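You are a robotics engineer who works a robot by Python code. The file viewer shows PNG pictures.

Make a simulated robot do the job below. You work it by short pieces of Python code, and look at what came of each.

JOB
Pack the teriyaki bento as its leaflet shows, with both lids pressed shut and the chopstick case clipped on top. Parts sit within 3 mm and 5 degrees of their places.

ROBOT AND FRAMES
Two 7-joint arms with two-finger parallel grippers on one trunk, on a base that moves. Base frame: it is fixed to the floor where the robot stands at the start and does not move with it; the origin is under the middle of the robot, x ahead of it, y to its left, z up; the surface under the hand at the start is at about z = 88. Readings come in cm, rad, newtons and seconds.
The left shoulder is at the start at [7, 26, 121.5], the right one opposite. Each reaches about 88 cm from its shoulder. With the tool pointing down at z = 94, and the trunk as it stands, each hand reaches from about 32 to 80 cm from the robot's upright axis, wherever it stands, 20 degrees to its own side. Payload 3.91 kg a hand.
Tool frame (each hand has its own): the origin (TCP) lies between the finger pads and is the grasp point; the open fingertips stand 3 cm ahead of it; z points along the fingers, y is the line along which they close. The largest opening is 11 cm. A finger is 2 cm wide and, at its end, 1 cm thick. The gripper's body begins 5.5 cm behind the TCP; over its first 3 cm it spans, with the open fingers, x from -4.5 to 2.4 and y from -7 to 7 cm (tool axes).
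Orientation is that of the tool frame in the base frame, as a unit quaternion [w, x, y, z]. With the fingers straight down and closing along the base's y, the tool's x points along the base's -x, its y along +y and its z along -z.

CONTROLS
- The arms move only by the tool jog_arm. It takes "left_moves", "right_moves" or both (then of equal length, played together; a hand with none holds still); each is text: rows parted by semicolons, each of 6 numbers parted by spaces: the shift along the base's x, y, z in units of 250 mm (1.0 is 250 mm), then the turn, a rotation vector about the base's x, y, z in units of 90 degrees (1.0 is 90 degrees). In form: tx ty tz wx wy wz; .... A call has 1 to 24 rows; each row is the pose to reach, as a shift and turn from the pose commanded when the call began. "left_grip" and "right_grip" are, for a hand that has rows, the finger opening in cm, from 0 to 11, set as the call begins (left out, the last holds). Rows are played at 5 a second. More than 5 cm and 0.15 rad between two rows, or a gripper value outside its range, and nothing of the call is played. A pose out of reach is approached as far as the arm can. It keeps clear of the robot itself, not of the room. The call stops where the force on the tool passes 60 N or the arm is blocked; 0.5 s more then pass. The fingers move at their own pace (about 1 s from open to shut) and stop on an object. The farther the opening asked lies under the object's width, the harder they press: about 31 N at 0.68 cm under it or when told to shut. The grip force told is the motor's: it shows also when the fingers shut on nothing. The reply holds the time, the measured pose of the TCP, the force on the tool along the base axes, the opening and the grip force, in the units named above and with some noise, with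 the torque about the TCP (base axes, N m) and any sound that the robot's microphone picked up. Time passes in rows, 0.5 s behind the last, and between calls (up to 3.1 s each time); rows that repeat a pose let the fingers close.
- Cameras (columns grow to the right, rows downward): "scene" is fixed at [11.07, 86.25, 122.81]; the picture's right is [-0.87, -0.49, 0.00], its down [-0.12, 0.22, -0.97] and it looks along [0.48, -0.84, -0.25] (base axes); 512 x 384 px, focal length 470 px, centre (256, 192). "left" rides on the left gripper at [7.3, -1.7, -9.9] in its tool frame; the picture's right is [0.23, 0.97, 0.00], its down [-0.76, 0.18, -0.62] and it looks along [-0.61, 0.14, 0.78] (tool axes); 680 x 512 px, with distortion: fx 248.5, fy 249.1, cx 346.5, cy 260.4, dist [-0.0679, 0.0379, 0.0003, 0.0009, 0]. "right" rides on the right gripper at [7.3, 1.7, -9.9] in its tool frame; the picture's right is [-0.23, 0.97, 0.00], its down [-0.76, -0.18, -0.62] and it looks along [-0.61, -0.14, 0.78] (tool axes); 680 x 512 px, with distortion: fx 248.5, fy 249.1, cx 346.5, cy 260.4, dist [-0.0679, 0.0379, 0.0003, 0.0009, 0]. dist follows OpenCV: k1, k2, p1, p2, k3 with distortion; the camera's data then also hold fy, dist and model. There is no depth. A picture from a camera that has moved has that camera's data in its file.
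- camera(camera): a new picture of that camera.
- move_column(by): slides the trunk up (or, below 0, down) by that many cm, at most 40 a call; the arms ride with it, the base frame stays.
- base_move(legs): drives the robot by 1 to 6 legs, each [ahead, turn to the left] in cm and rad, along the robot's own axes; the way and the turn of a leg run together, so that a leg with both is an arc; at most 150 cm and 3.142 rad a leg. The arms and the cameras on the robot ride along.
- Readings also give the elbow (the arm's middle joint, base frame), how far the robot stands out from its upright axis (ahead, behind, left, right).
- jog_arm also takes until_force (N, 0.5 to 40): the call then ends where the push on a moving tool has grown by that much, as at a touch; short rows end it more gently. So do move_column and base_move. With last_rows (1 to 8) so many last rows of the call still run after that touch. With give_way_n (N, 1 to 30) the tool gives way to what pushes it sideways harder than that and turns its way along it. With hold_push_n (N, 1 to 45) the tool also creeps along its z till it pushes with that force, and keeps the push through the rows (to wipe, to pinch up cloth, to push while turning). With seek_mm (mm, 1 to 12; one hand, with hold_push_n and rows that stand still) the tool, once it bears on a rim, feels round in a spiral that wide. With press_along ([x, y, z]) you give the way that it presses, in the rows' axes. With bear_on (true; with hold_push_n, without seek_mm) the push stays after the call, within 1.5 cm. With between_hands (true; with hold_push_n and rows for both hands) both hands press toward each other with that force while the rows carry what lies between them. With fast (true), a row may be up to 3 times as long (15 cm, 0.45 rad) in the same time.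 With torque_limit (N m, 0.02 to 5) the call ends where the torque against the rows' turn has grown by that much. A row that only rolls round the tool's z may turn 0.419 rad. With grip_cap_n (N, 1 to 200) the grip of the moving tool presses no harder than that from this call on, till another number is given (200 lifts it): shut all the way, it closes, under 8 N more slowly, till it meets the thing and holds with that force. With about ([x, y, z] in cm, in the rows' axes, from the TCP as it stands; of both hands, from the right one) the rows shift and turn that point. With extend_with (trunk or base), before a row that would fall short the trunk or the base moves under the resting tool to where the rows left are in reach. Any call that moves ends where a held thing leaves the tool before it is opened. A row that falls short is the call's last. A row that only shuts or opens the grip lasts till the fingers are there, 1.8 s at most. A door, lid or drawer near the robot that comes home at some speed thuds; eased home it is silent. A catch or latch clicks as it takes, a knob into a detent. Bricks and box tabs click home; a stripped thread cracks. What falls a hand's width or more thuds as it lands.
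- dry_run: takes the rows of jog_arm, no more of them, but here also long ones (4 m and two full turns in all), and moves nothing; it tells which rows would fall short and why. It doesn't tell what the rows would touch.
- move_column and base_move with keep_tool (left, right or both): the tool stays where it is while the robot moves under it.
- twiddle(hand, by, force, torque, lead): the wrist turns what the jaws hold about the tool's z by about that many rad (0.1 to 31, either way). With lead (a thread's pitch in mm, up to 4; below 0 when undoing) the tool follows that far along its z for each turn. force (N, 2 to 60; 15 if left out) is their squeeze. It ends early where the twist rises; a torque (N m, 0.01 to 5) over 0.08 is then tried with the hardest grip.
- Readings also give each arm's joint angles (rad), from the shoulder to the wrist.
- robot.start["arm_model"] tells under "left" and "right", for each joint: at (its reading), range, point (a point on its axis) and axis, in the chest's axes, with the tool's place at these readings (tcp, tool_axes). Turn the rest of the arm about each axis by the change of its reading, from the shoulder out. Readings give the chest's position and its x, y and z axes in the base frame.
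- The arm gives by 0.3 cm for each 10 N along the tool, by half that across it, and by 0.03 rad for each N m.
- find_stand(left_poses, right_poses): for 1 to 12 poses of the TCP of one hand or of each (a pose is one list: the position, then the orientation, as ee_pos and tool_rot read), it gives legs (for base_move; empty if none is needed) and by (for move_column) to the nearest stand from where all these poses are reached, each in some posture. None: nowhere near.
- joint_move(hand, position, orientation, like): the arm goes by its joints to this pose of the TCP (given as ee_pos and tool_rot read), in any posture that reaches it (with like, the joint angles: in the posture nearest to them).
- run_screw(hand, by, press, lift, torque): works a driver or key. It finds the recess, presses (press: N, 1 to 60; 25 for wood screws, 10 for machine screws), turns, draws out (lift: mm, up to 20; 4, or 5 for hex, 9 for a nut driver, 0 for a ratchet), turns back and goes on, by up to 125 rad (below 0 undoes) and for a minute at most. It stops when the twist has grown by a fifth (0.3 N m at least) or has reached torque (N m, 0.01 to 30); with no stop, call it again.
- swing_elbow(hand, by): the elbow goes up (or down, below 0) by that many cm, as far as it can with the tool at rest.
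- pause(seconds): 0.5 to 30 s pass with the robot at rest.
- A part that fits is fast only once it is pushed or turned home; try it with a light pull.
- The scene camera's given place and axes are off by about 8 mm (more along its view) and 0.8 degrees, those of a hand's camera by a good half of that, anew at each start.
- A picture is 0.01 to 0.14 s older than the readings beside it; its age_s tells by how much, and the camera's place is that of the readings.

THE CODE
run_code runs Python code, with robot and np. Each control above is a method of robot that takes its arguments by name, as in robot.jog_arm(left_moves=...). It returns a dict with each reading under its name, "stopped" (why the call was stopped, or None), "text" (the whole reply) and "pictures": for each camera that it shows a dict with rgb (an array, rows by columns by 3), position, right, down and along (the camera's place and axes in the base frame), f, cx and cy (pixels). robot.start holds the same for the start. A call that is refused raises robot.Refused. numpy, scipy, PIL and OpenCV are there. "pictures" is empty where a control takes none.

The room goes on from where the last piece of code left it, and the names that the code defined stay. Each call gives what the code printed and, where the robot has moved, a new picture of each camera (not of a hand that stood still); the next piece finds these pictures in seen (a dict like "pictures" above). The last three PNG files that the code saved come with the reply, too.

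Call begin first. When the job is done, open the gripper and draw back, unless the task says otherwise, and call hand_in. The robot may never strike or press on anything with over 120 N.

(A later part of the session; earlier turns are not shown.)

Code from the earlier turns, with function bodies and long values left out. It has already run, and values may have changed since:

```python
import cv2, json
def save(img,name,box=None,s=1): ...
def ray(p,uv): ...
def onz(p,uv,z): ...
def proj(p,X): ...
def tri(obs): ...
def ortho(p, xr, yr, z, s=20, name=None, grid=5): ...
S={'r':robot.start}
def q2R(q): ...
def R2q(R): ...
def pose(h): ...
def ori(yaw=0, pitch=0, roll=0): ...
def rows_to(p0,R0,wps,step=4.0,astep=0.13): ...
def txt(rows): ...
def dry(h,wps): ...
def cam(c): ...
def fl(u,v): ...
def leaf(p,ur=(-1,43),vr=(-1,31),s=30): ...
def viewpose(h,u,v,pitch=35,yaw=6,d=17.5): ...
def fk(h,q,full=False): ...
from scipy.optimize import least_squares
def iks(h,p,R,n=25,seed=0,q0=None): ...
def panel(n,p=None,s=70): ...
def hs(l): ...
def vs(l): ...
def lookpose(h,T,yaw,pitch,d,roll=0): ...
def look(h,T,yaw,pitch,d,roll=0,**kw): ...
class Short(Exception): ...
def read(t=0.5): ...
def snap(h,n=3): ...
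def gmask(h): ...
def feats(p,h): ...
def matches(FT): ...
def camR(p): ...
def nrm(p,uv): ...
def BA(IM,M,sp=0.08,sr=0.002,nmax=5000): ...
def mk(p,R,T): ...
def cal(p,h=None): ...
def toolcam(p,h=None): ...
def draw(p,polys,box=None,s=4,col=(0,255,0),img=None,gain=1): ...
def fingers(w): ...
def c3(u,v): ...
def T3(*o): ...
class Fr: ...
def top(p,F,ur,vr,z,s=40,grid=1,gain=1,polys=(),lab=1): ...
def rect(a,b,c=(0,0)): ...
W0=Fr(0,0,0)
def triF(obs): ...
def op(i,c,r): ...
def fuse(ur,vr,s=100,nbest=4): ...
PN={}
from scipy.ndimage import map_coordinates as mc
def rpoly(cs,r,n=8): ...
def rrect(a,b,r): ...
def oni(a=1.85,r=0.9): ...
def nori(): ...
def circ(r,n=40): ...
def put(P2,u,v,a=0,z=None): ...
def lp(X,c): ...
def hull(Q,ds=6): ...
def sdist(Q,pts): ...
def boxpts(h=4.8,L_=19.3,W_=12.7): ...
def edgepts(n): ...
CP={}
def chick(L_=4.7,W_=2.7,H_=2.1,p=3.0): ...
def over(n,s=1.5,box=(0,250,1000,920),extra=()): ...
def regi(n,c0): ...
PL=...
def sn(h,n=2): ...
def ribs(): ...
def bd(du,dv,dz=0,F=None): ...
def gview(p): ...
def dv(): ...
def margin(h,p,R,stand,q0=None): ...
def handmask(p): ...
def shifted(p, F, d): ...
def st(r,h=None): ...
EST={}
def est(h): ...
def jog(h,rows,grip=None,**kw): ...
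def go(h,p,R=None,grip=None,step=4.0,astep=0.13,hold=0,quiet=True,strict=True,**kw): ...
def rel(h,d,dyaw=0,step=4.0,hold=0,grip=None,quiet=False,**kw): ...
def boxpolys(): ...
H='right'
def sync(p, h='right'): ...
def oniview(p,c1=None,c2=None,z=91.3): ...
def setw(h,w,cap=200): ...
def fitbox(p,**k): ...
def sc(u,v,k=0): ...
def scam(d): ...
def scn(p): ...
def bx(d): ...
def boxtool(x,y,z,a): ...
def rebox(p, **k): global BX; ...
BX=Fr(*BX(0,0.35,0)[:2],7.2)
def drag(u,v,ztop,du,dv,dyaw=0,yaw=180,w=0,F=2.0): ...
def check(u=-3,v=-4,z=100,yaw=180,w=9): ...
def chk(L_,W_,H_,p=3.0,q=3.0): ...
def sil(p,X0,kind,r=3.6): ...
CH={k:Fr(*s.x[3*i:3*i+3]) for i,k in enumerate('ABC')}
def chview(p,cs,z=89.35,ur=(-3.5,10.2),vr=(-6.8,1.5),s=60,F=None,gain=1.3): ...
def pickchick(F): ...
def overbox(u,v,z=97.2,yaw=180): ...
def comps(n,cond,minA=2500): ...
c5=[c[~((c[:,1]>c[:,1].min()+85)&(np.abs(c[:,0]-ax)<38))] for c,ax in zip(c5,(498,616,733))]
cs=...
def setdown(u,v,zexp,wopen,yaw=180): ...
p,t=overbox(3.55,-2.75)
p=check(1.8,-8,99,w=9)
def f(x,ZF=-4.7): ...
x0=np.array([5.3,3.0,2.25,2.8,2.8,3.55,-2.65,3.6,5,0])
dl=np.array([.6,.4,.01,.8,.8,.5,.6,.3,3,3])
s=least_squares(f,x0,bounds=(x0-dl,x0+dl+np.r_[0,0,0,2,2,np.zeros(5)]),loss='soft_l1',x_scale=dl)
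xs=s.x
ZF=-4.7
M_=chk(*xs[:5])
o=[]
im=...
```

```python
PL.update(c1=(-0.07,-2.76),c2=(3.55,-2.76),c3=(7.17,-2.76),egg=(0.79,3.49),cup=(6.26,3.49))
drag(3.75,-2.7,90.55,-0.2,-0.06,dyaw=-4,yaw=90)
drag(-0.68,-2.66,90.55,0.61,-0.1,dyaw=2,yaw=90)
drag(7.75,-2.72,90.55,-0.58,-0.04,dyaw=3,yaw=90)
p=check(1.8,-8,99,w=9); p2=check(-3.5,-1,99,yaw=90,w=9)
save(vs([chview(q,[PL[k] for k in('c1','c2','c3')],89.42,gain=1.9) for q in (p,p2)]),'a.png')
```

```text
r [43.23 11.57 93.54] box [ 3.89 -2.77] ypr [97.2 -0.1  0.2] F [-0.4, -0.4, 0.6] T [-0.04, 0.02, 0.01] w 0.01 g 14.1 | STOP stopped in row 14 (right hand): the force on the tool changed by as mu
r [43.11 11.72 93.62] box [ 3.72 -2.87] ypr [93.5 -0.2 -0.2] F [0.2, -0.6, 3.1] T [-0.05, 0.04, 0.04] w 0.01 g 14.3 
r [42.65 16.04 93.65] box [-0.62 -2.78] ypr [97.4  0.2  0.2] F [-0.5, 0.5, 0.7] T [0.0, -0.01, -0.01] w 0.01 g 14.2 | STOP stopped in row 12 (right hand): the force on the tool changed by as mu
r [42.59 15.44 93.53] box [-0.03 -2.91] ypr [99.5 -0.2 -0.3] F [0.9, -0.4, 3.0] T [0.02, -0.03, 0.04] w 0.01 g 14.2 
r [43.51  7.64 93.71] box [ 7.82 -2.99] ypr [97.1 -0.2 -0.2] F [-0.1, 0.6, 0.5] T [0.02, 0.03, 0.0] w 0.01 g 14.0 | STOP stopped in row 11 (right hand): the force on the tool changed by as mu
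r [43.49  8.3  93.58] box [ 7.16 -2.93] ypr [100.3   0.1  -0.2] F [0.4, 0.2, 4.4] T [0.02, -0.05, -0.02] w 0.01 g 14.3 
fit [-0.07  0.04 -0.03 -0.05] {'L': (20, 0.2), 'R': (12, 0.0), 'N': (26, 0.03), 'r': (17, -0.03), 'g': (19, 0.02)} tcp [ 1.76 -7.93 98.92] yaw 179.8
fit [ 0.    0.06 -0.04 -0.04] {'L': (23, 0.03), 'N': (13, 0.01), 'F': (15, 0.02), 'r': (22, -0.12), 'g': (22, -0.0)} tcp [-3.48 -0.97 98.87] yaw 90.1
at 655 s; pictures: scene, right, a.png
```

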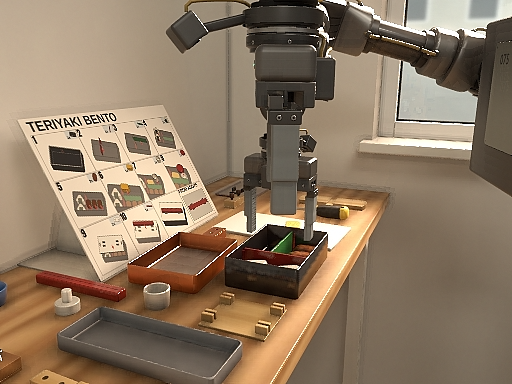

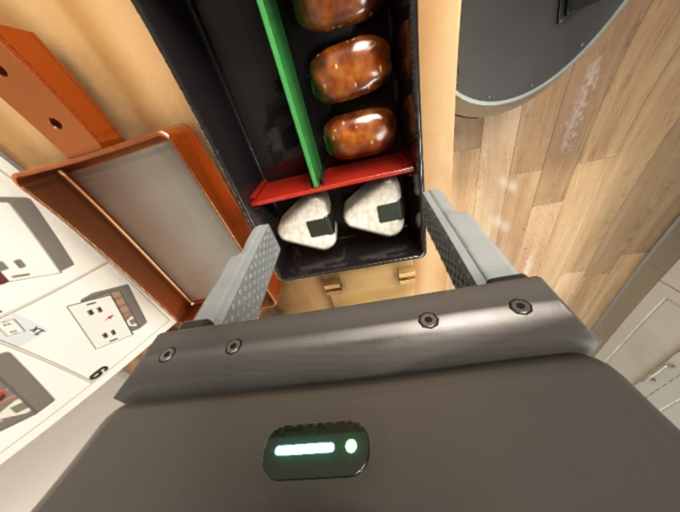

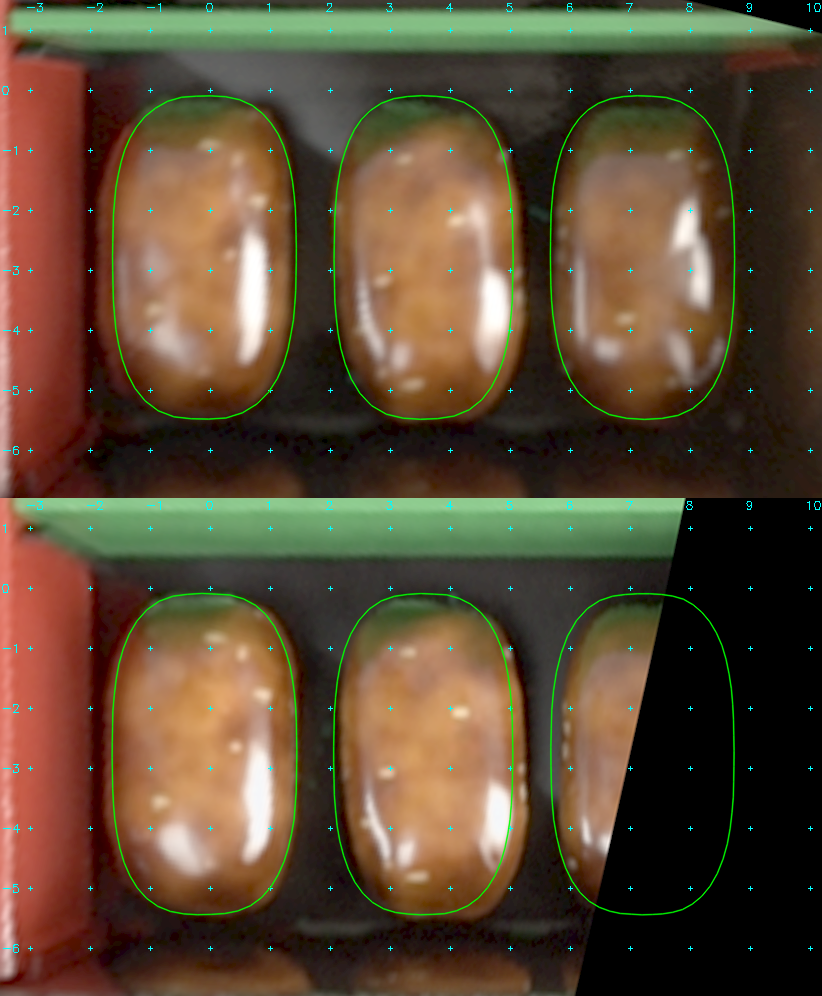

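```python
def outline(p,c,z,rr,ch='brown',win=0.45,show=None,F=None):
    # radial edge search round a guessed outline rr (Nx2, closed), on the plane z
    F=F or BX; im=p['rgb'].astype(np.float32)
    a={'brown':np.sqrt(np.maximum(np.maximum(im[...,0],im[...,1])-im[...,2],0)+1),'lum':np.sqrt(im.mean(2)),'yellow':im[...,1]-im[...,2],'red':im[...,0]-im[...,1]}[ch]; a=cv2.GaussianBlur(a,(0,0),0.6)
    Q=hull(put(rr,*c),61)[:-1]; T_=np.roll(Q,-1,0)-np.roll(Q,1,0); N=np.c_[T_[:,1],-T_[:,0]]; N/=np.linalg.norm(N,axis=1,keepdims=True)
    ts=np.arange(-win,win,0.02); out=[]
    for q,n in zip(Q,N):
        X=q+ts[:,None]*n; uv=proj(p,F(X[:,0],X[:,1],z))
        if uv.min()<1: continue
        g=-np.convolve(np.gradient(mc(a,uv[:,::-1].T,order=1)),np.ones(7)/7,'same'); out.append(X[g[3:-3].argmax()+3])
    return np.array(out)
def sup(L_,W_,e=2.8): t=np.linspace(0,2*np.pi,80,endpoint=False); f=lambda t:np.sign(t)*abs(t)**(2/e); return np.c_[W_/2*f(np.cos(t)),L_/2*f(np.sin(t))]
def fitchick(p,c):
    Q=outline(p,c,89.42,sup(5.3,2.95))
    s=least_squares(lambda x:np.r_[sdist(put(sup(x[3],x[4]),*x[:3]),Q)/0.06,(x[3]-5.3)/0.05,(x[4]-2.95)/0.05],[c[0],c[1],0,5.3,2.95],loss='cauchy',diff_step=None,x_scale=[.1,.1,2,.1,.1])
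    im=top(p,BX,(c[0]-2.2,c[0]+2.2),(-6,0.5),89.42,70,gain=1.9,polys=[put(np.vstack([sup(*s.x[3:])]*2)[:81],*s.x[:3])],grid=0)
    for q in Q: cv2.circle(im,(int((q[0]-c[0]+2.2)*70),int((0.5-q[1])*70)),1,(255,255,255),-1)
    return s.x,im
def overhead(u,v,z=97.5,yaw=180):
    # put the right camera straight over (u,v), a little back so that the spot is inside the picture
    t=np.radians(yaw-180); o=np.array([1.75,7.4+1.6]); o=np.array([[np.cos(t),-np.sin(t)],[np.sin(t),np.cos(t)]])@o
    return check(u-o[0],v-o[1],z,yaw,w=9)
o=[]
for k in('c1','c2','c3'):
    p=overhead(*PL[k]); x_,im=fitchick(p,PL[k]); print(k,x_[:2]-PL[k],x_[2:]); o.append(im)
save(hs(o),'a.png')
```

```text
fit [ 0.03 -0.04 -0.02 -0.07] {'L': (11, 0.02), 'R': (2, 0.09), 'N': (26, -0.0), 'r': (9, -0.13)} tcp [ -1.85 -11.79  97.42] yaw 180.0
c1 [-0.061 -0.038] [-0.295  5.295  3.139]
fit [-0.06  0.05 -0.    0.01] {'L': (11, 0.2), 'R': (4, -0.01), 'N': (26, 0.0), 'r': (11, -0.03)} tcp [  1.77 -11.74  97.5 ] yaw 180.0
c2 [ 0.073 -0.091] [4.201 5.308 3.06 ]
fit [ 0.03 -0.12  0.01  0.01] {'L': (6, 0.27), 'R': (6, -0.02), 'N': (26, -0.0), 'r': (12, -0.03)} tcp [  5.53 -11.75  97.51] yaw 180.0
c3 [-0.184 -0.109] [1.185 5.296 2.662]
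at 666 s; pictures: scene, right, a.png
```

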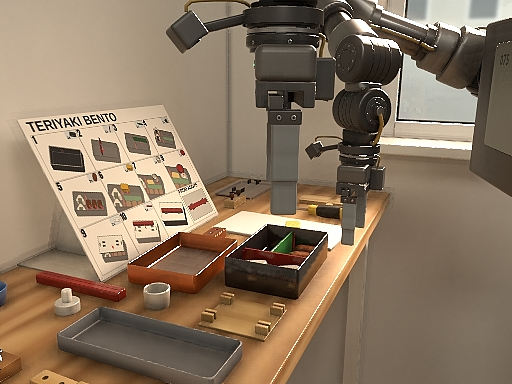

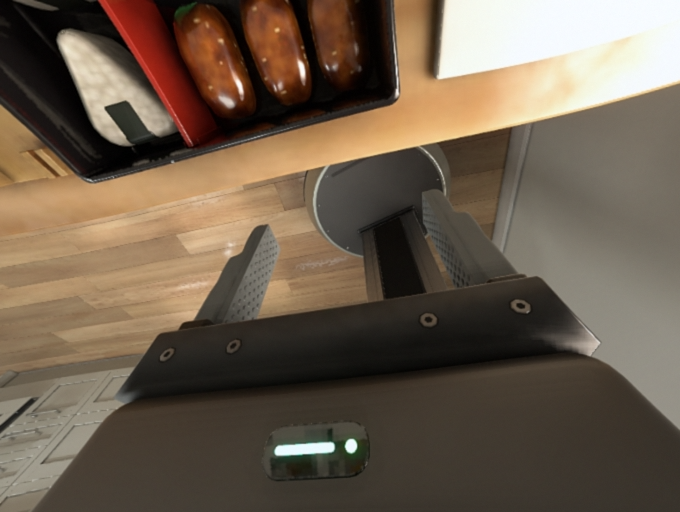

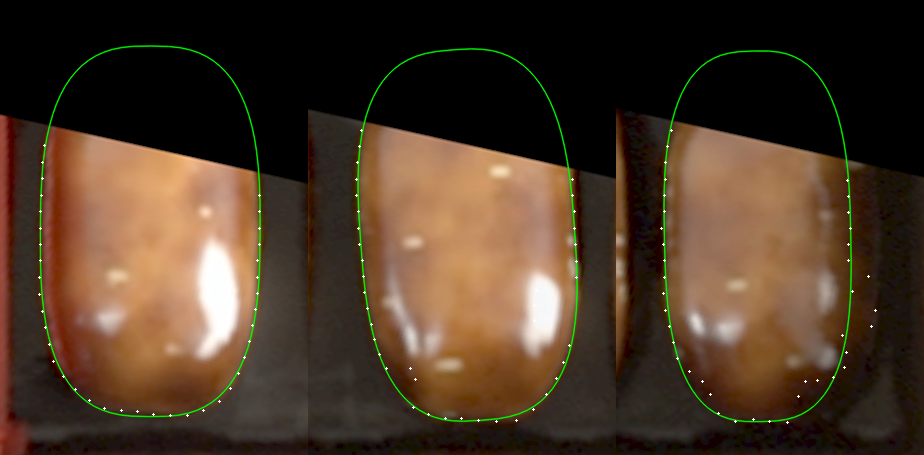

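```python
def overhead(u,v,z=89.4,yaw=180,d=20.5):
    p_,R=lookpose(H,BX(u,v,z),BX.a+yaw,-23,d); assert p_[2]>97.3
    go(H,p_,R,hold=3,grip=11,grip_cap_n=200); p=fitbox(sn(H,3)); return p
o=[]
for k in('c1','c2','c3'):
    p=overhead(*PL[k]); x_,im=fitchick(p,PL[k]); print(k,x_[:2]-PL[k],x_[2:],BX.inv(p['position'])); o.append(im)
save(hs(o),'a.png')
```

```text
fit [-0.    0.02 -0.05  0.04] {'L': (13, 0.17), 'R': (20, 0.0), 'N': (17, 0.03), 'F': (20, 0.05), 'r': (22, -0.0), 'g': (26, -0.0)} tcp [ 0.08 -5.4  97.65] yaw 180.0
c1 [-0.18  -0.032] [-0.46   5.384  3.193] [  1.811  -2.605 109.994]
fit [ 0.07 -0.04 -0.04  0.17] {'L': (23, 0.17), 'R': (17, 0.0), 'N': (16, 0.02), 'F': (23, 0.05), 'r': (16, -0.05), 'g': (26, 0.0)} tcp [ 3.8  -5.32 97.61] yaw 180.1
c2 [ 0.091 -0.074] [3.365 5.377 3.141] [  5.522  -2.513 109.959]
fit [ 0.02  0.01 -0.03  0.11] {'L': (23, 0.22), 'R': (23, -0.02), 'N': (14, 0.02), 'F': (23, 0.05), 'r': (18, -0.05), 'g': (26, -0.01)} tcp [ 7.42 -5.4  97.69] yaw 180.1
c3 [ 0.015 -0.087] [0.281 5.166 3.119] [  9.152  -2.598 110.034]
at 674 s; pictures: scene, right, a.png
```

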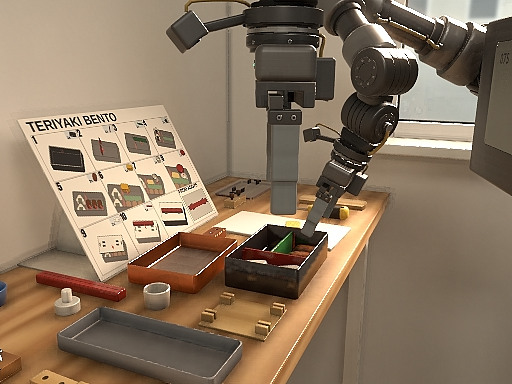

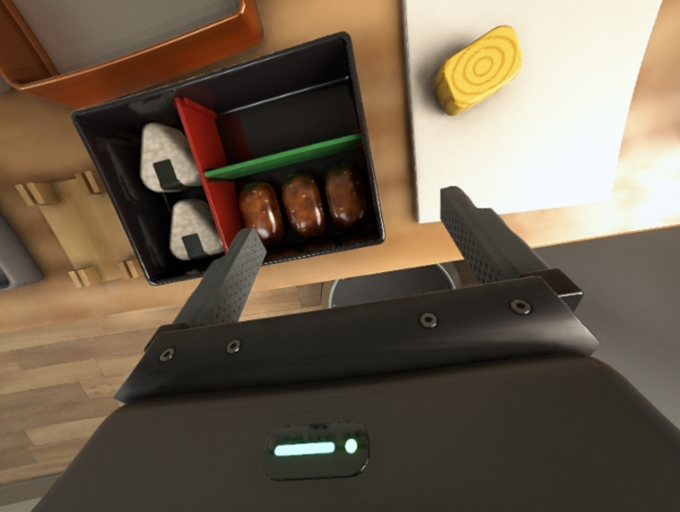

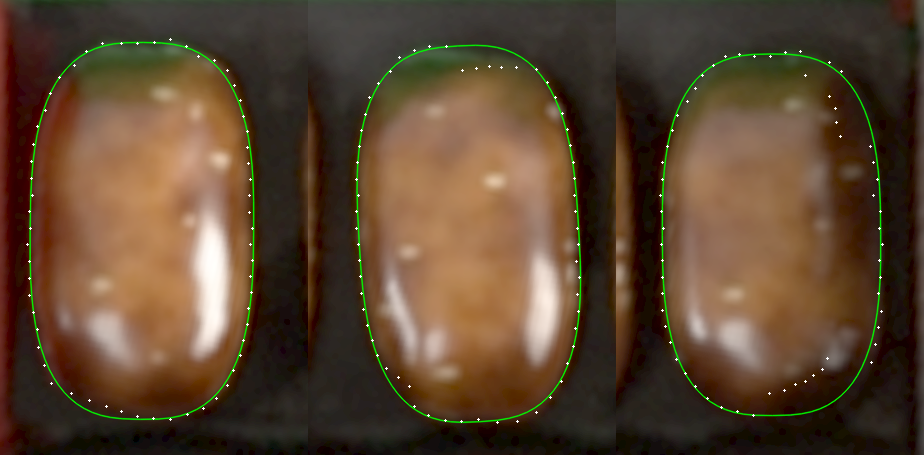

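```python
go(H,BX(3.6,-2.8,99),ori(BX.a+180,0))
drag(3.64,-2.83,90.55,-0.09,0.07,dyaw=-4.3,yaw=90)
drag(-0.2,-2.79,90.55,0.15,0.03,yaw=90)
go(H,BX(1,-4,99),ori(BX.a+180,0),grip=11,grip_cap_n=200)
o=[]
for k in('c1','c2'):
    p=overhead(PL[k][0]-1.5,PL[k][1]); x_,im=fitchick(p,PL[k]); print(k,x_[:2]-PL[k],x_[2:]); o.append(im)
save(hs(o),'a.png')
```

```text
r [42.99 11.82 93.55] box [ 3.61 -2.98] ypr [97.4 -0.3 -0.1] F [0.1, -1.4, 0.3] T [-0.03, -0.01, -0.03] w 0.0 g 22.5 | STOP stopped in row 11 (right hand): the force on the tool changed by as mu
r [43.01 11.83 93.55] box [ 3.6  -2.96] ypr [93.1 -0.3  0. ] F [-0.1, 0.3, 3.2] T [-0.01, 0.01, 0.02] w 0.0 g 22.2 
r [42.94 15.41 93.55] box [ 0.04 -2.57] ypr [97.2  0.3  0.4] F [-0.5, -1.0, 0.4] T [-0.04, 0.01, 0.01] w 0.0 g 22.3 | STOP stopped in row 14 (right hand): the force on the tool changed by as mu
r [42.82 15.26 93.51] box [ 0.18 -2.71] ypr [97.2  0.3  0.4] F [-0.2, 0.7, 0.7] T [0.0, 0.02, 0.04] w 0.0 g 22.0 
fit [-0.07  0.01 -0.06 -0.  ] {'L': (17, 0.15), 'R': (21, -0.0), 'N': (17, 0.03), 'F': (19, 0.05), 'r': (22, 0.0), 'g': (26, -0.0)} tcp [-1.52 -5.32 97.68] yaw 179.9
c1 [0.02  0.039] [0.121 5.387 3.173]
fit [-0.02  0.06 -0.02 -0.01] {'L': (21, 0.13), 'R': (17, -0.02), 'N': (17, 0.0), 'F': (24, 0.03), 'r': (22, -0.05), 'g': (26, -0.02)} tcp [ 2.13 -5.15 97.75] yaw 180.0
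c2 [ 0.067 -0.064] [2.257 5.348 3.126]
at 716 s; pictures: scene, right, a.png
```

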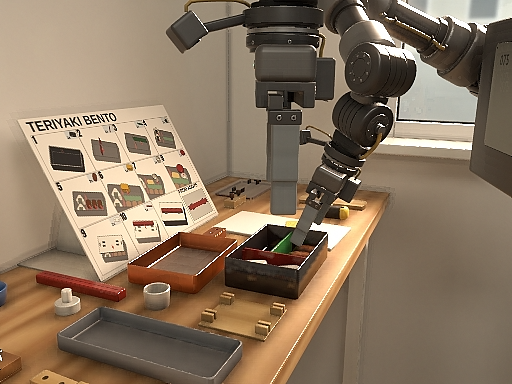

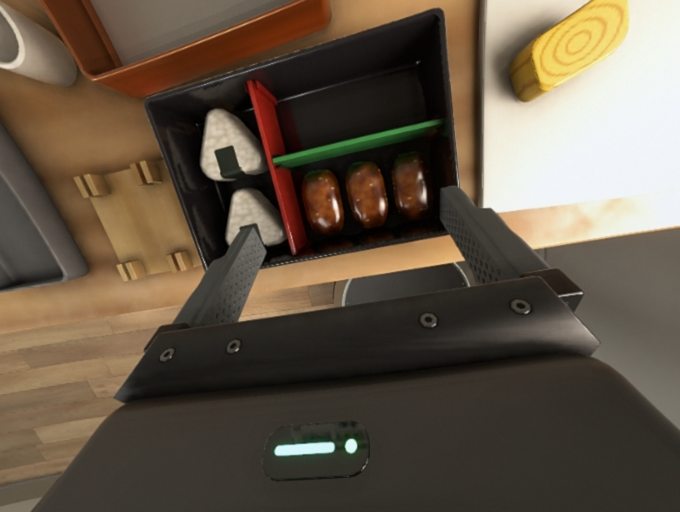

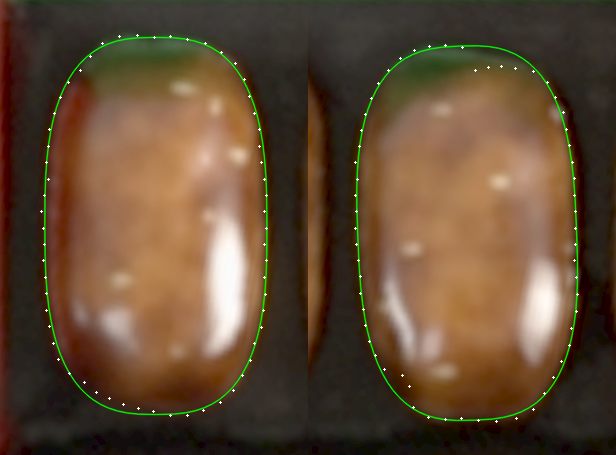

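```python
go(H,BX(3.6,-2.8,99),ori(BX.a+180,0))
drag(3.62,-2.82,90.52,-0.06,0.06,dyaw=-3.5,yaw=90,w=0.8)
go(H,BX(2,-4,99),ori(BX.a+180,0),grip=11,grip_cap_n=200)
p=overhead(PL['c2'][0]-1.5,PL['c2'][1]); x_,im0=fitchick(p,PL['c2']); print(x_[:2]-PL['c2'],x_[2:])
EG=Fr(50.99,-1.15,24); R=ori(204,0)
go(H,EG(0,0,101),R,grip=6.2,grip_cap_n=200)
go(H,EG(0,0,95.5),R,hold=2)
p=sn(H); im=top(p,EG,(-3.2,3.2),(-3.3,3.3),91.12,70,polys=[rrect(4.5,3.2,0.9)])
go(H,EG(0,0,92.9),R,step=0.6,until_force=4); assert not S['r']['stopped']
rel(H,[0,0,0],grip=0,hold=9,grip_cap_n=5)
rel(H,[0,0,7],step=1.2)
p,t=overbox(2.7,3.52,98)
save(hs([im0,im,top(p,BX,(-0.5,6),(0.2,6.8),t[2]-1.8,70,polys=[put(rrect(4.5,3.2,0.9),t[0],t[1])])]),'a.png')
```

```text
r [43.2  11.82 93.57] box [ 3.64 -2.77] ypr [97.5  0.1  0.1] F [-0.3, -0.2, 1.0] T [-0.04, 0.01, -0.02] w 0.9 g 0.0 | STOP stopped in row 12 (right hand): the force on the tool changed by as mu
r [43.14 11.86 93.5 ] box [ 3.59 -2.82] ypr [93.4 -0.6  0.1] F [1.4, -0.1, 3.0] T [-0.03, 0.05, 0.0] w 0.9 g 0.1 
fit [ 0.02  0.03 -0.03  0.03] {'L': (21, 0.15), 'R': (17, -0.03), 'N': (17, 0.02), 'F': (22, 0.03), 'r': (22, -0.05), 'g': (26, -0.02)} tcp [ 2.19 -5.38 97.73] yaw 180.3
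[0.014 0.001] [0.866 5.365 3.135]
r [51.   -0.98 92.97] box [17.33  3.34] ypr [203.9   0.2  -0. ] F [-0.3, -0.6, -0.2] T [0.05, 0.01, 0.0] w 4.58 g 5.7 
r [51.01 -1.06 99.93] box [17.41  3.34] ypr [203.9   0.2  -0. ] F [-0.6, 0.3, 0.4] T [0.0, 0.04, 0.02] w 4.58 g 5.1 
fit [ 0.03 -0.   -0.04  0.13] {'L': (16, 0.03), 'R': (11, 0.02), 'r': (5, -0.15)} tcp [ 2.83  3.46 97.74] yaw 180.4
at 753 s; pictures: scene, right, a.png
```

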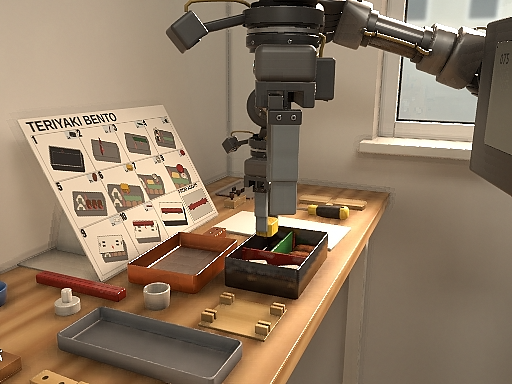

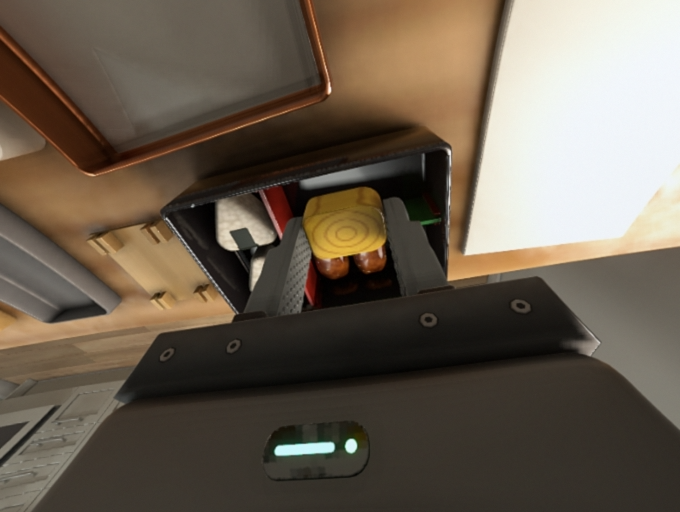

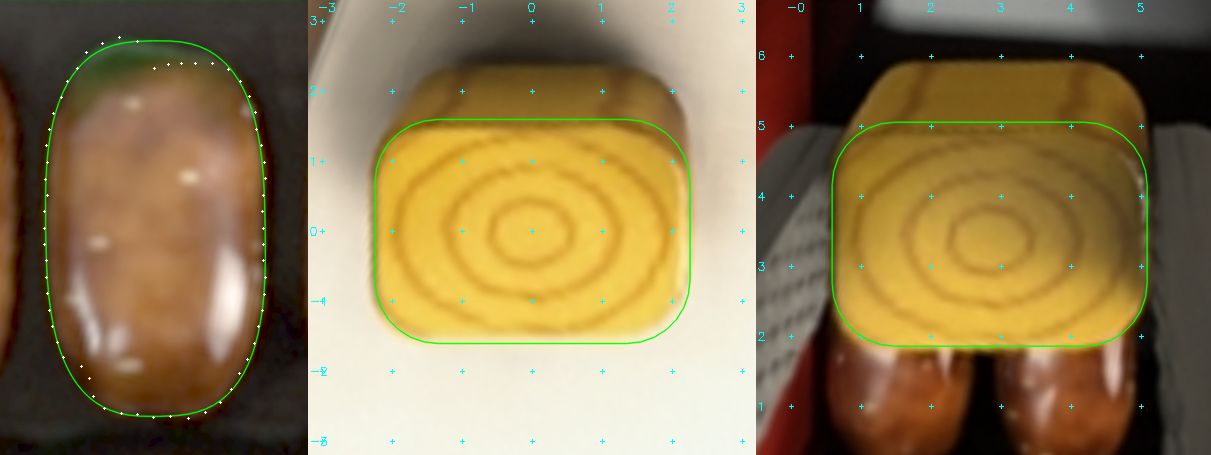

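```python
setdown(2.7,3.54,92.6,5.2)
drag(2.7,3.5,90.85,-1.9,0,yaw=90)
go(H,BX(0,1,99),ori(BX.a+180,0),grip=11,grip_cap_n=200)
p=overhead(PL['egg'][0]-1.5,PL['egg'][1]-0.5,90.5)
def eggview(p): return top(p,BX,(-3.2,10),(0.2,6.8),90.85,70,gain=1.3,polys=[put(rrect(4.5,3.2,0.9),*PL['egg']),put(circ(0.6),*PL['egg'])])
save(eggview(p),'a.png')
```

```text
tcp [ 2.557  3.628 95.053]
r [49.23 13.49 92.61] box [2.75 3.42] ypr [187.1  -0.1  -0.5] F [-0.1, -0.6, -0.4] T [0.02, 0.0, 0.0] w 4.58 g 4.9 | STOP stopped in row 21 (right hand): the force on the tool changed by as mu
r [49.24 13.51 92.6 ] box [2.73 3.44] ypr [187.1  -0.1  -0.5] F [-0.8, -0.2, 0.2] T [-0.02, 0.0, 0.03] w 5.16 g 0.0 
r [49.29 13.49 93.66] box [2.76 3.48] ypr [187.1  -0.1  -0.5] F [-0.7, 0.0, 0.0] T [0.01, -0.04, -0.03] w 5.16 g 0.0 
r [49.25 13.4  93.97] box [2.84 3.43] ypr [97.5  0.2 -0.1] F [0.3, -0.1, 0.5] T [-0.01, 0.01, 0.01] w 0.02 g 0.1 | STOP stopped in row 14 (right hand): the force on the tool changed by as mu
r [48.91 15.28 93.85] box [0.93 3.34] ypr [97.5  0.2 -0. ] F [0.0, -0.6, 2.6] T [-0.04, -0.01, 0.04] w 0.02 g 0.1 
fit [-0.01 -0.05 -0.   -0.03] {'L': (8, 0.12), 'R': (9, -0.02), 'F': (24, 0.0), 'r': (22, -0.02), 'g': (18, 0.0)} tcp [-0.62  0.49 98.8 ] yaw 179.9
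at 792 s; pictures: scene, right, a.png
```

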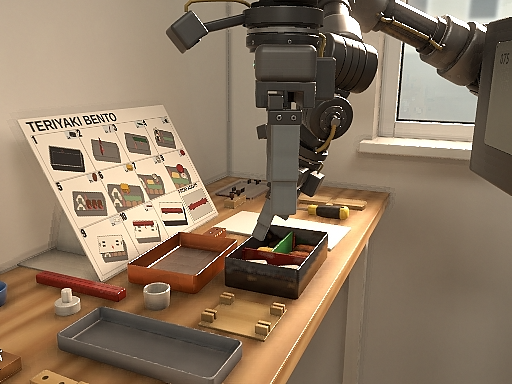

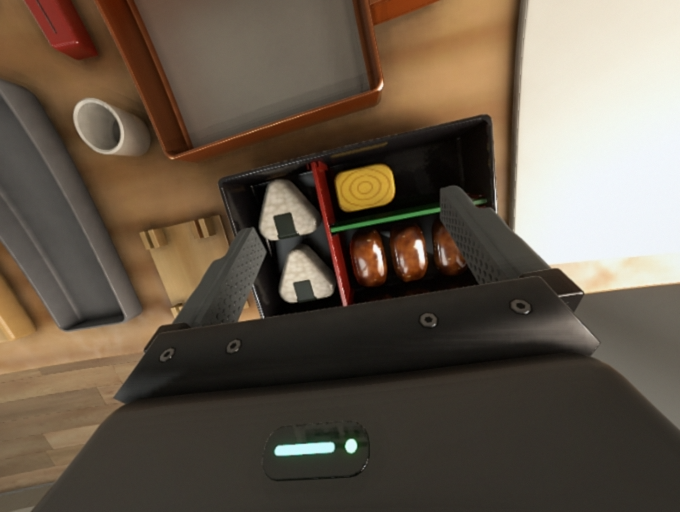

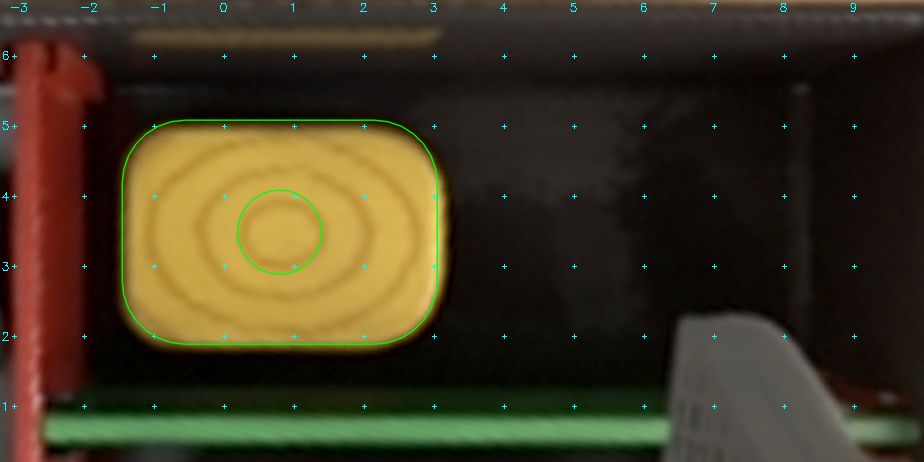

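```python
go(H,[50,10,106],ori(187,0)); go(H,[60,-14,108],ori(200,0))
CU=Fr(55.27,36.75,7.3)
EST.pop('left',None)
for yw in (187.3,97.3,277.3):
    print(yw,margin('left',BX(6.1,3.5,93.9),ori(yw,0),(0,0,23,121.7)),margin('left',BX(6.1,3.5,99),ori(yw,0),(0,0,23,121.7)))
dry('left',[(CU(0,0,103),ori(187.3,0)),(CU(0,0,94),None),(CU(0,0,101),None),(BX(6.1,3.5,101),None),(BX(6.1,3.5,93.9),None)])
```

```text
187.3 0.08 0.08
97.3 0.07 0.08
277.3 0.08 0.08
every row is in reach
at 796 s; pictures: scene, right
```

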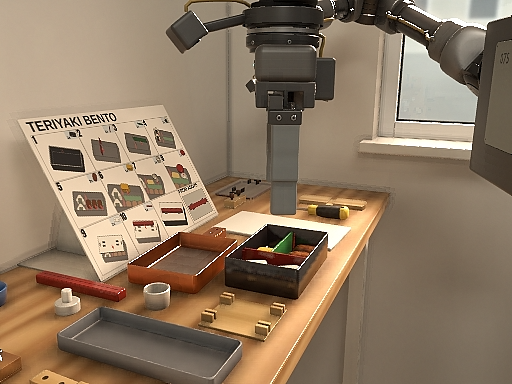

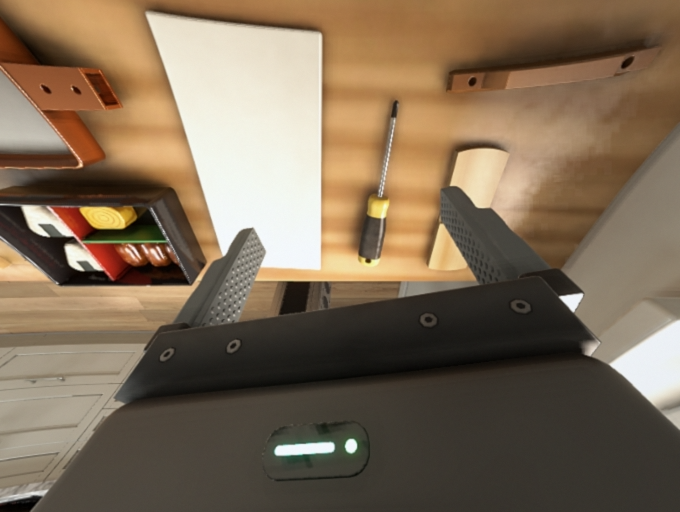

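```python
H='left'
go(H,CU(0,0,103),ori(187.3,0),grip=3.2,grip_cap_n=200)
go(H,CU(0,-4,97),ori(187.3,0),hold=2)
p=sn(H); im1=top(p,CU,(-3,3),(-3,3),91.12,70,polys=[circ(2.0)])
go(H,CU(0,0,95),ori(187.3,0),hold=2,step=1.5)
p=sn(H); im2=top(p,CU,(-3,3),(-3,3),91.12,70,polys=[circ(2.0)])
rel(H,[0,0,-1.4],step=0.06,until_force=2)
rel(H,[0,0,1.2],step=0.4,quiet=True)
save(hs([im1,im2]),'a.png')
```

```text
l [55.38 36.85 93.88] box [-19.64  12.5 ] ypr [187.1   0.    0.1] F [-0.4, 0.8, 1.3] T [0.02, -0.02, -0.01] w 3.16 g 0.2 | STOP stopped in row 24 (left hand): the force on the tool changed by as muc
at 809 s; pictures: scene, left, a.png
```

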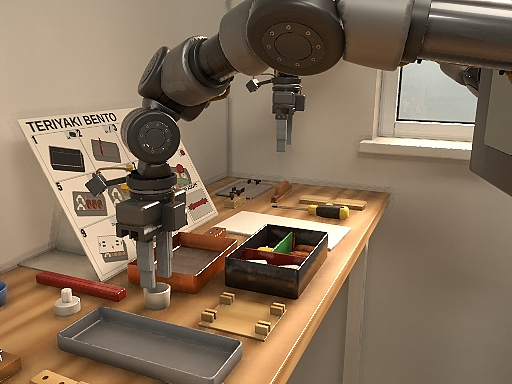

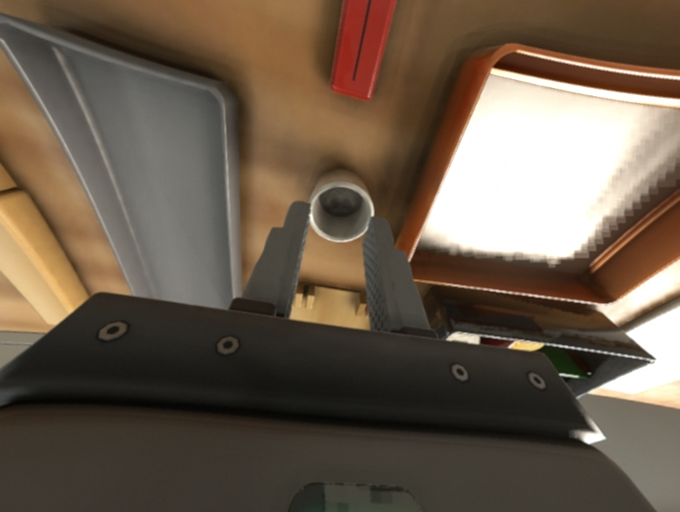

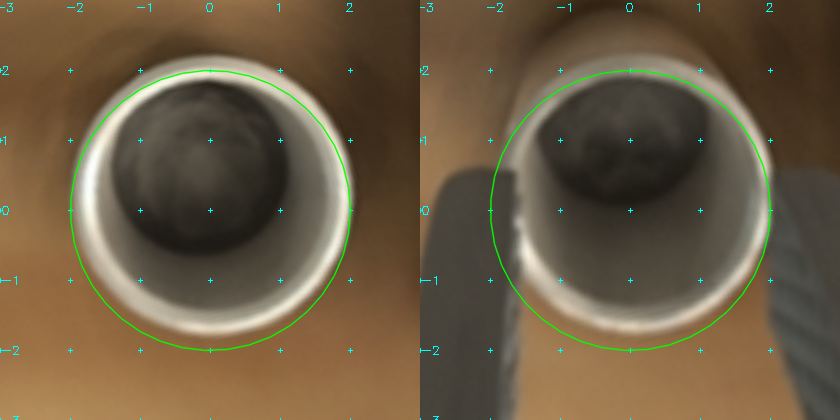

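```python
PL['cup']=(6.23,3.53)
rel(H,bd(0.03,0.12,0,CU),grip=5.2,hold=5,quiet=True)
rel(H,[0,0,-1.68],step=0.3,hold=1)
rel(H,[0,0,0],grip=0,hold=9,grip_cap_n=5)
rel(H,[0,0,7],step=1.0)
p,t=overbox(6.05,3.53,99)
save(top(p,BX,(2.5,10),(0,7),t[2]-2.53,70,polys=[put(circ(2.0),t[0],t[1])]),'a.png')
```

```text
l [55.49 36.74 93.35] box [-19.52  12.6 ] ypr [187.1   0.    0.1] F [0.3, 0.0, -0.2] T [0.02, 0.03, 0.01] w 5.17 g 0.1 
l [55.55 36.69 93.49] box [-19.46  12.65] ypr [187.1   0.    0.1] F [0.1, 0.0, -0.5] T [-0.02, 0.0, -0.01] w 3.87 g 3.6 
l [ 55.55  36.67 100.5 ] box [-19.44  12.65] ypr [187.1   0.    0.1] F [-0.2, 0.7, -1.0] T [-0.02, -0.01, 0.01] w 3.87 g 3.8 
fit [ 0.12  0.2  -0.02  0.03] {'L': (23, 0.23), 'R': (8, -0.01), 'N': (6, 0.11), 'r': (17, -0.02), 'g': (5, -0.01)} tcp [ 6.2   3.67 98.99] yaw 180.3
at 821 s; pictures: scene, left, a.png
```

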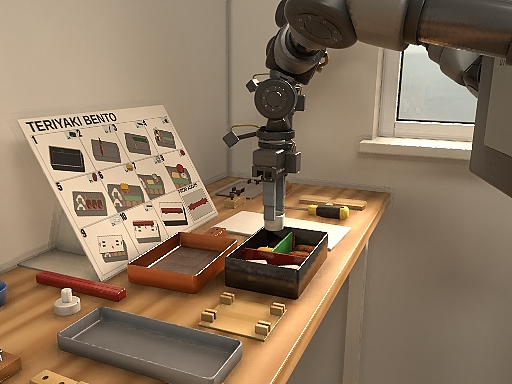

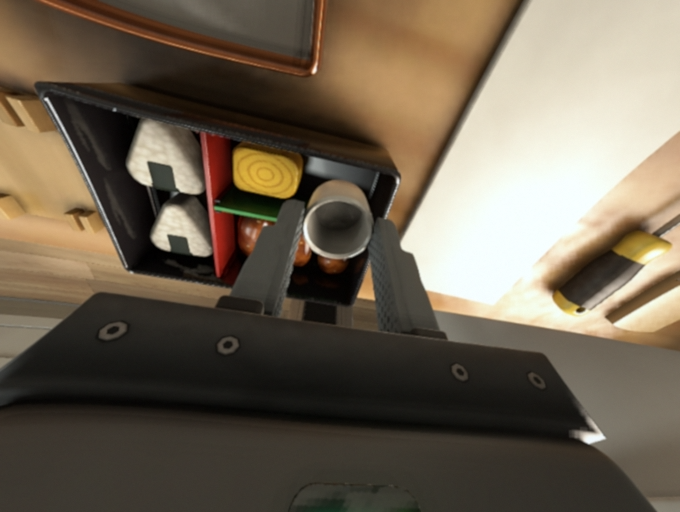

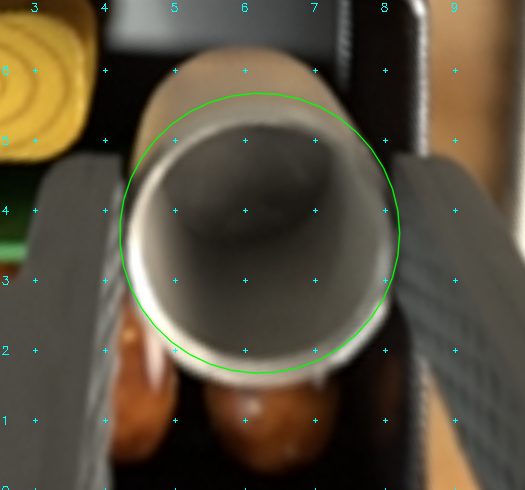

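```python
R=ori(BX.a+180,0)
go(H,BX(6.05,3.65,96.6),R,step=0.4,until_force=3); assert not S['r']['stopped']
p=fitbox(sn(H)); sync(p,H)
go(H,BX(6.05,3.65,96.4),R,hold=1)
rel(H,[0,0,-3.1],step=0.13,until_force=2.2)
p=fitbox(sn(H))
save(top(p,BX,(2,10.2),(0,7),91.27,70,polys=[put(circ(1.96),*PL['cup'])]),'a.png')
```

```text
fit [ 0.07  0.07 -0.01  0.11] {'L': (20, 0.27), 'R': (4, -0.01), 'r': (15, -0.03), 'g': (8, 0.01)} tcp [ 6.06  3.8  96.51] yaw 180.4
l [49.84 10.25 93.82] box [6.04 3.62] ypr [187.2  -0.1   0. ] F [0.0, -0.2, 0.7] T [0.01, 0.0, -0.02] w 3.87 g 3.7 | STOP stopped in row 21 (left hand): the force on the tool changed by as muc
fit [-0.05  0.06  0.   -0.01] {'L': (2, 0.33), 'R': (1, -0.03), 'r': (14, 0.0), 'g': (12, -0.0)} tcp [ 6.05  3.66 93.84] yaw 179.9
at 830 s; pictures: scene, left, a.png
```

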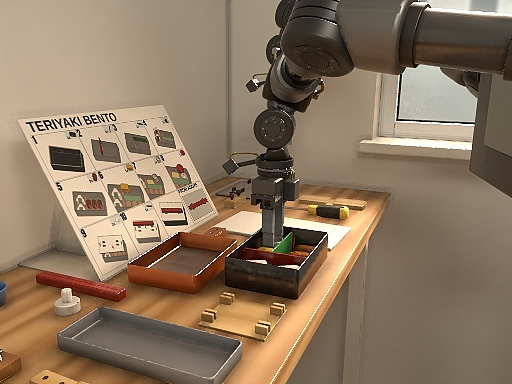

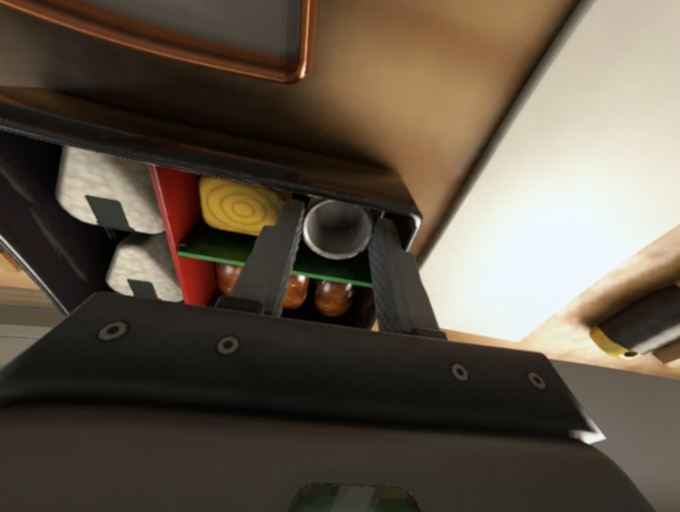

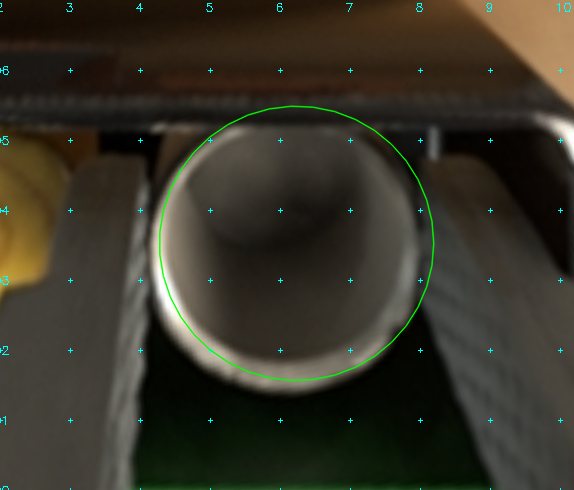

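```python
rel(H,[0,0,0],grip=4.2,hold=6)
rel(H,[0,0,0.9],step=0.1,hold=3)
assert S['r'][H+'_contact_force'][2]>-1.8
rel(H,[0,0,4.5],step=0.6,quiet=True)
go(H,BX(0,0,106),ori(187,0))
go(H,[42,42,112],ori(200,0),grip=11,grip_cap_n=200)
H='right'
go(H,[52,5,106],ori(187,0))
p=overhead(PL['cup'][0]-1.7,PL['cup'][1]-0.3,91.0)
def cupview(p,z=91.27,r=1.96): return top(p,BX,(2,10.2),(0,7),z,70,gain=1.4,polys=[put(circ(r),*PL['cup']),put(circ(0.05),*PL['cup'])])
print(BX.inv(p['position'])); save(cupview(p),'a.png')
```

```text
l [49.83 10.28 93.82] box [6.01 3.61] ypr [187.2  -0.1   0. ] F [0.7, 0.7, 0.5] T [0.01, -0.02, 0.04] w 4.17 g 0.4 
l [49.75 10.3  94.86] box [5.98 3.53] ypr [187.2  -0.1   0. ] F [-0.4, 0.2, 0.0] T [0.04, -0.01, 0.02] w 4.17 g 0.1 
fit [ 0.08 -0.01 -0.01 -0.07] {'L': (11, 0.2), 'R': (22, 0.0), 'F': (23, 0.01), 'r': (14, -0.03), 'g': (26, 0.0)} tcp [ 4.9   0.7  99.12] yaw 179.8
[  6.599   3.515 111.466]
at 845 s; pictures: scene, right, left, a.png
```

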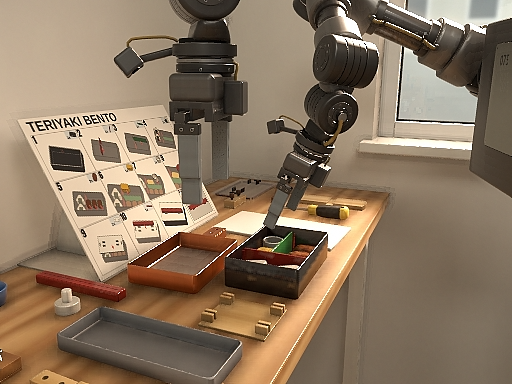

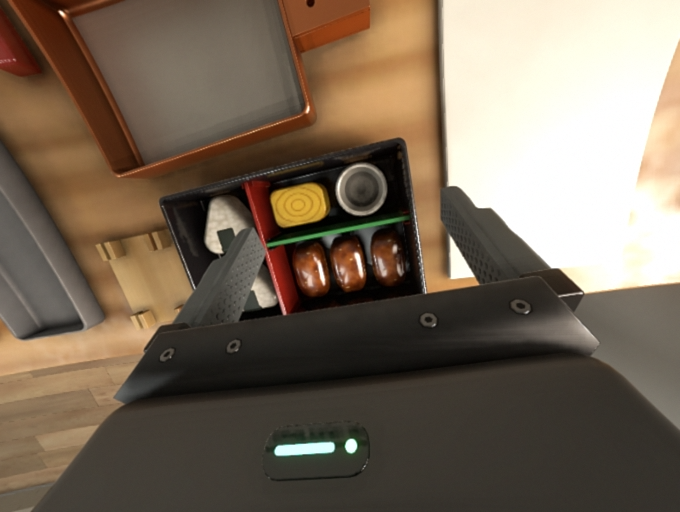

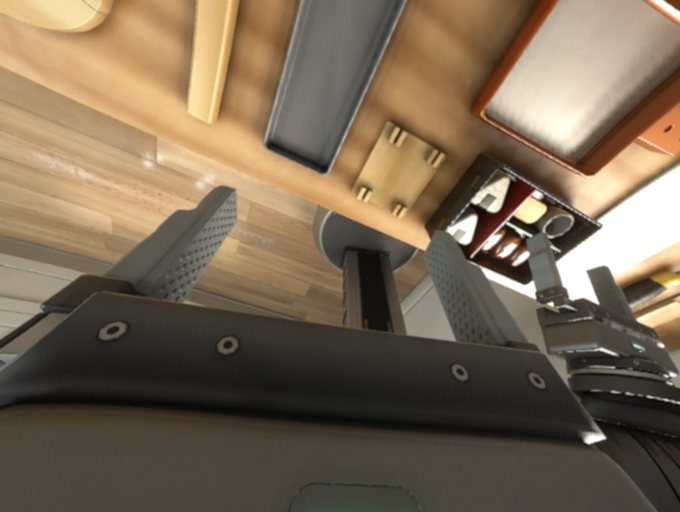

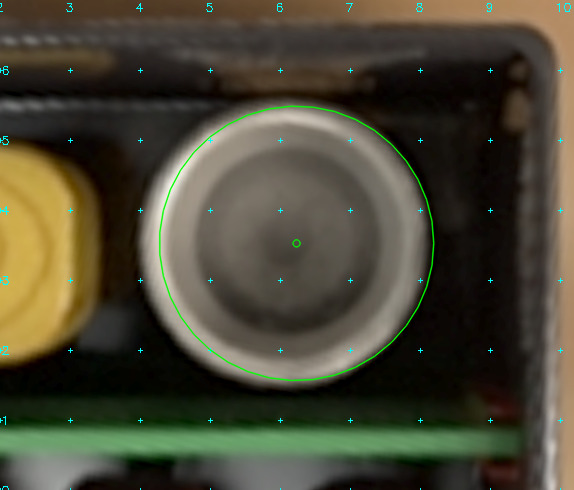

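```python
go(H,[56,-18,110],ori(187,-10))
r=st(robot.base_move(legs=[[8,0]])); print(r['robot x, y, heading']); EST.clear()
G=[]
G.append(cal(look(H,[84,-14,89],187,-32,24,quiet=True)))
G.append(cal(look(H,[82,-30,89],187,-32,26,quiet=True)))
print([g['position'] for g in G])
save(top(G[0],W0,(-2,28),(68,98),88.5,24,grid=2),'a.png')
save(top(G[1],W0,(18,50),(68,100),88.5,24,grid=2),'b.png')
```

```text
l [ 48.94  44.95 112.21] box [-28.49   7.14] ypr [199.6   0.2   0.2] F [0.2, 0.3, -0.3] T [0.01, -0.04, 0.02] w 10.94 g 0.1 
r [ 63.16 -15.01 110.03] box [32.79 13.61] ypr [186.7 -10.2  -0.2] F [-1.1, 0.5, 0.0] T [0.0, -0.01, 0.01] w 11.0 g 0.0 
[7.21, 3.03, 0.4]
[array([ 81.026, -16.388, 113.018]), array([ 78.47 , -32.643, 114.759])]
at 856 s; pictures: scene, right, left, a.png, b.png
```

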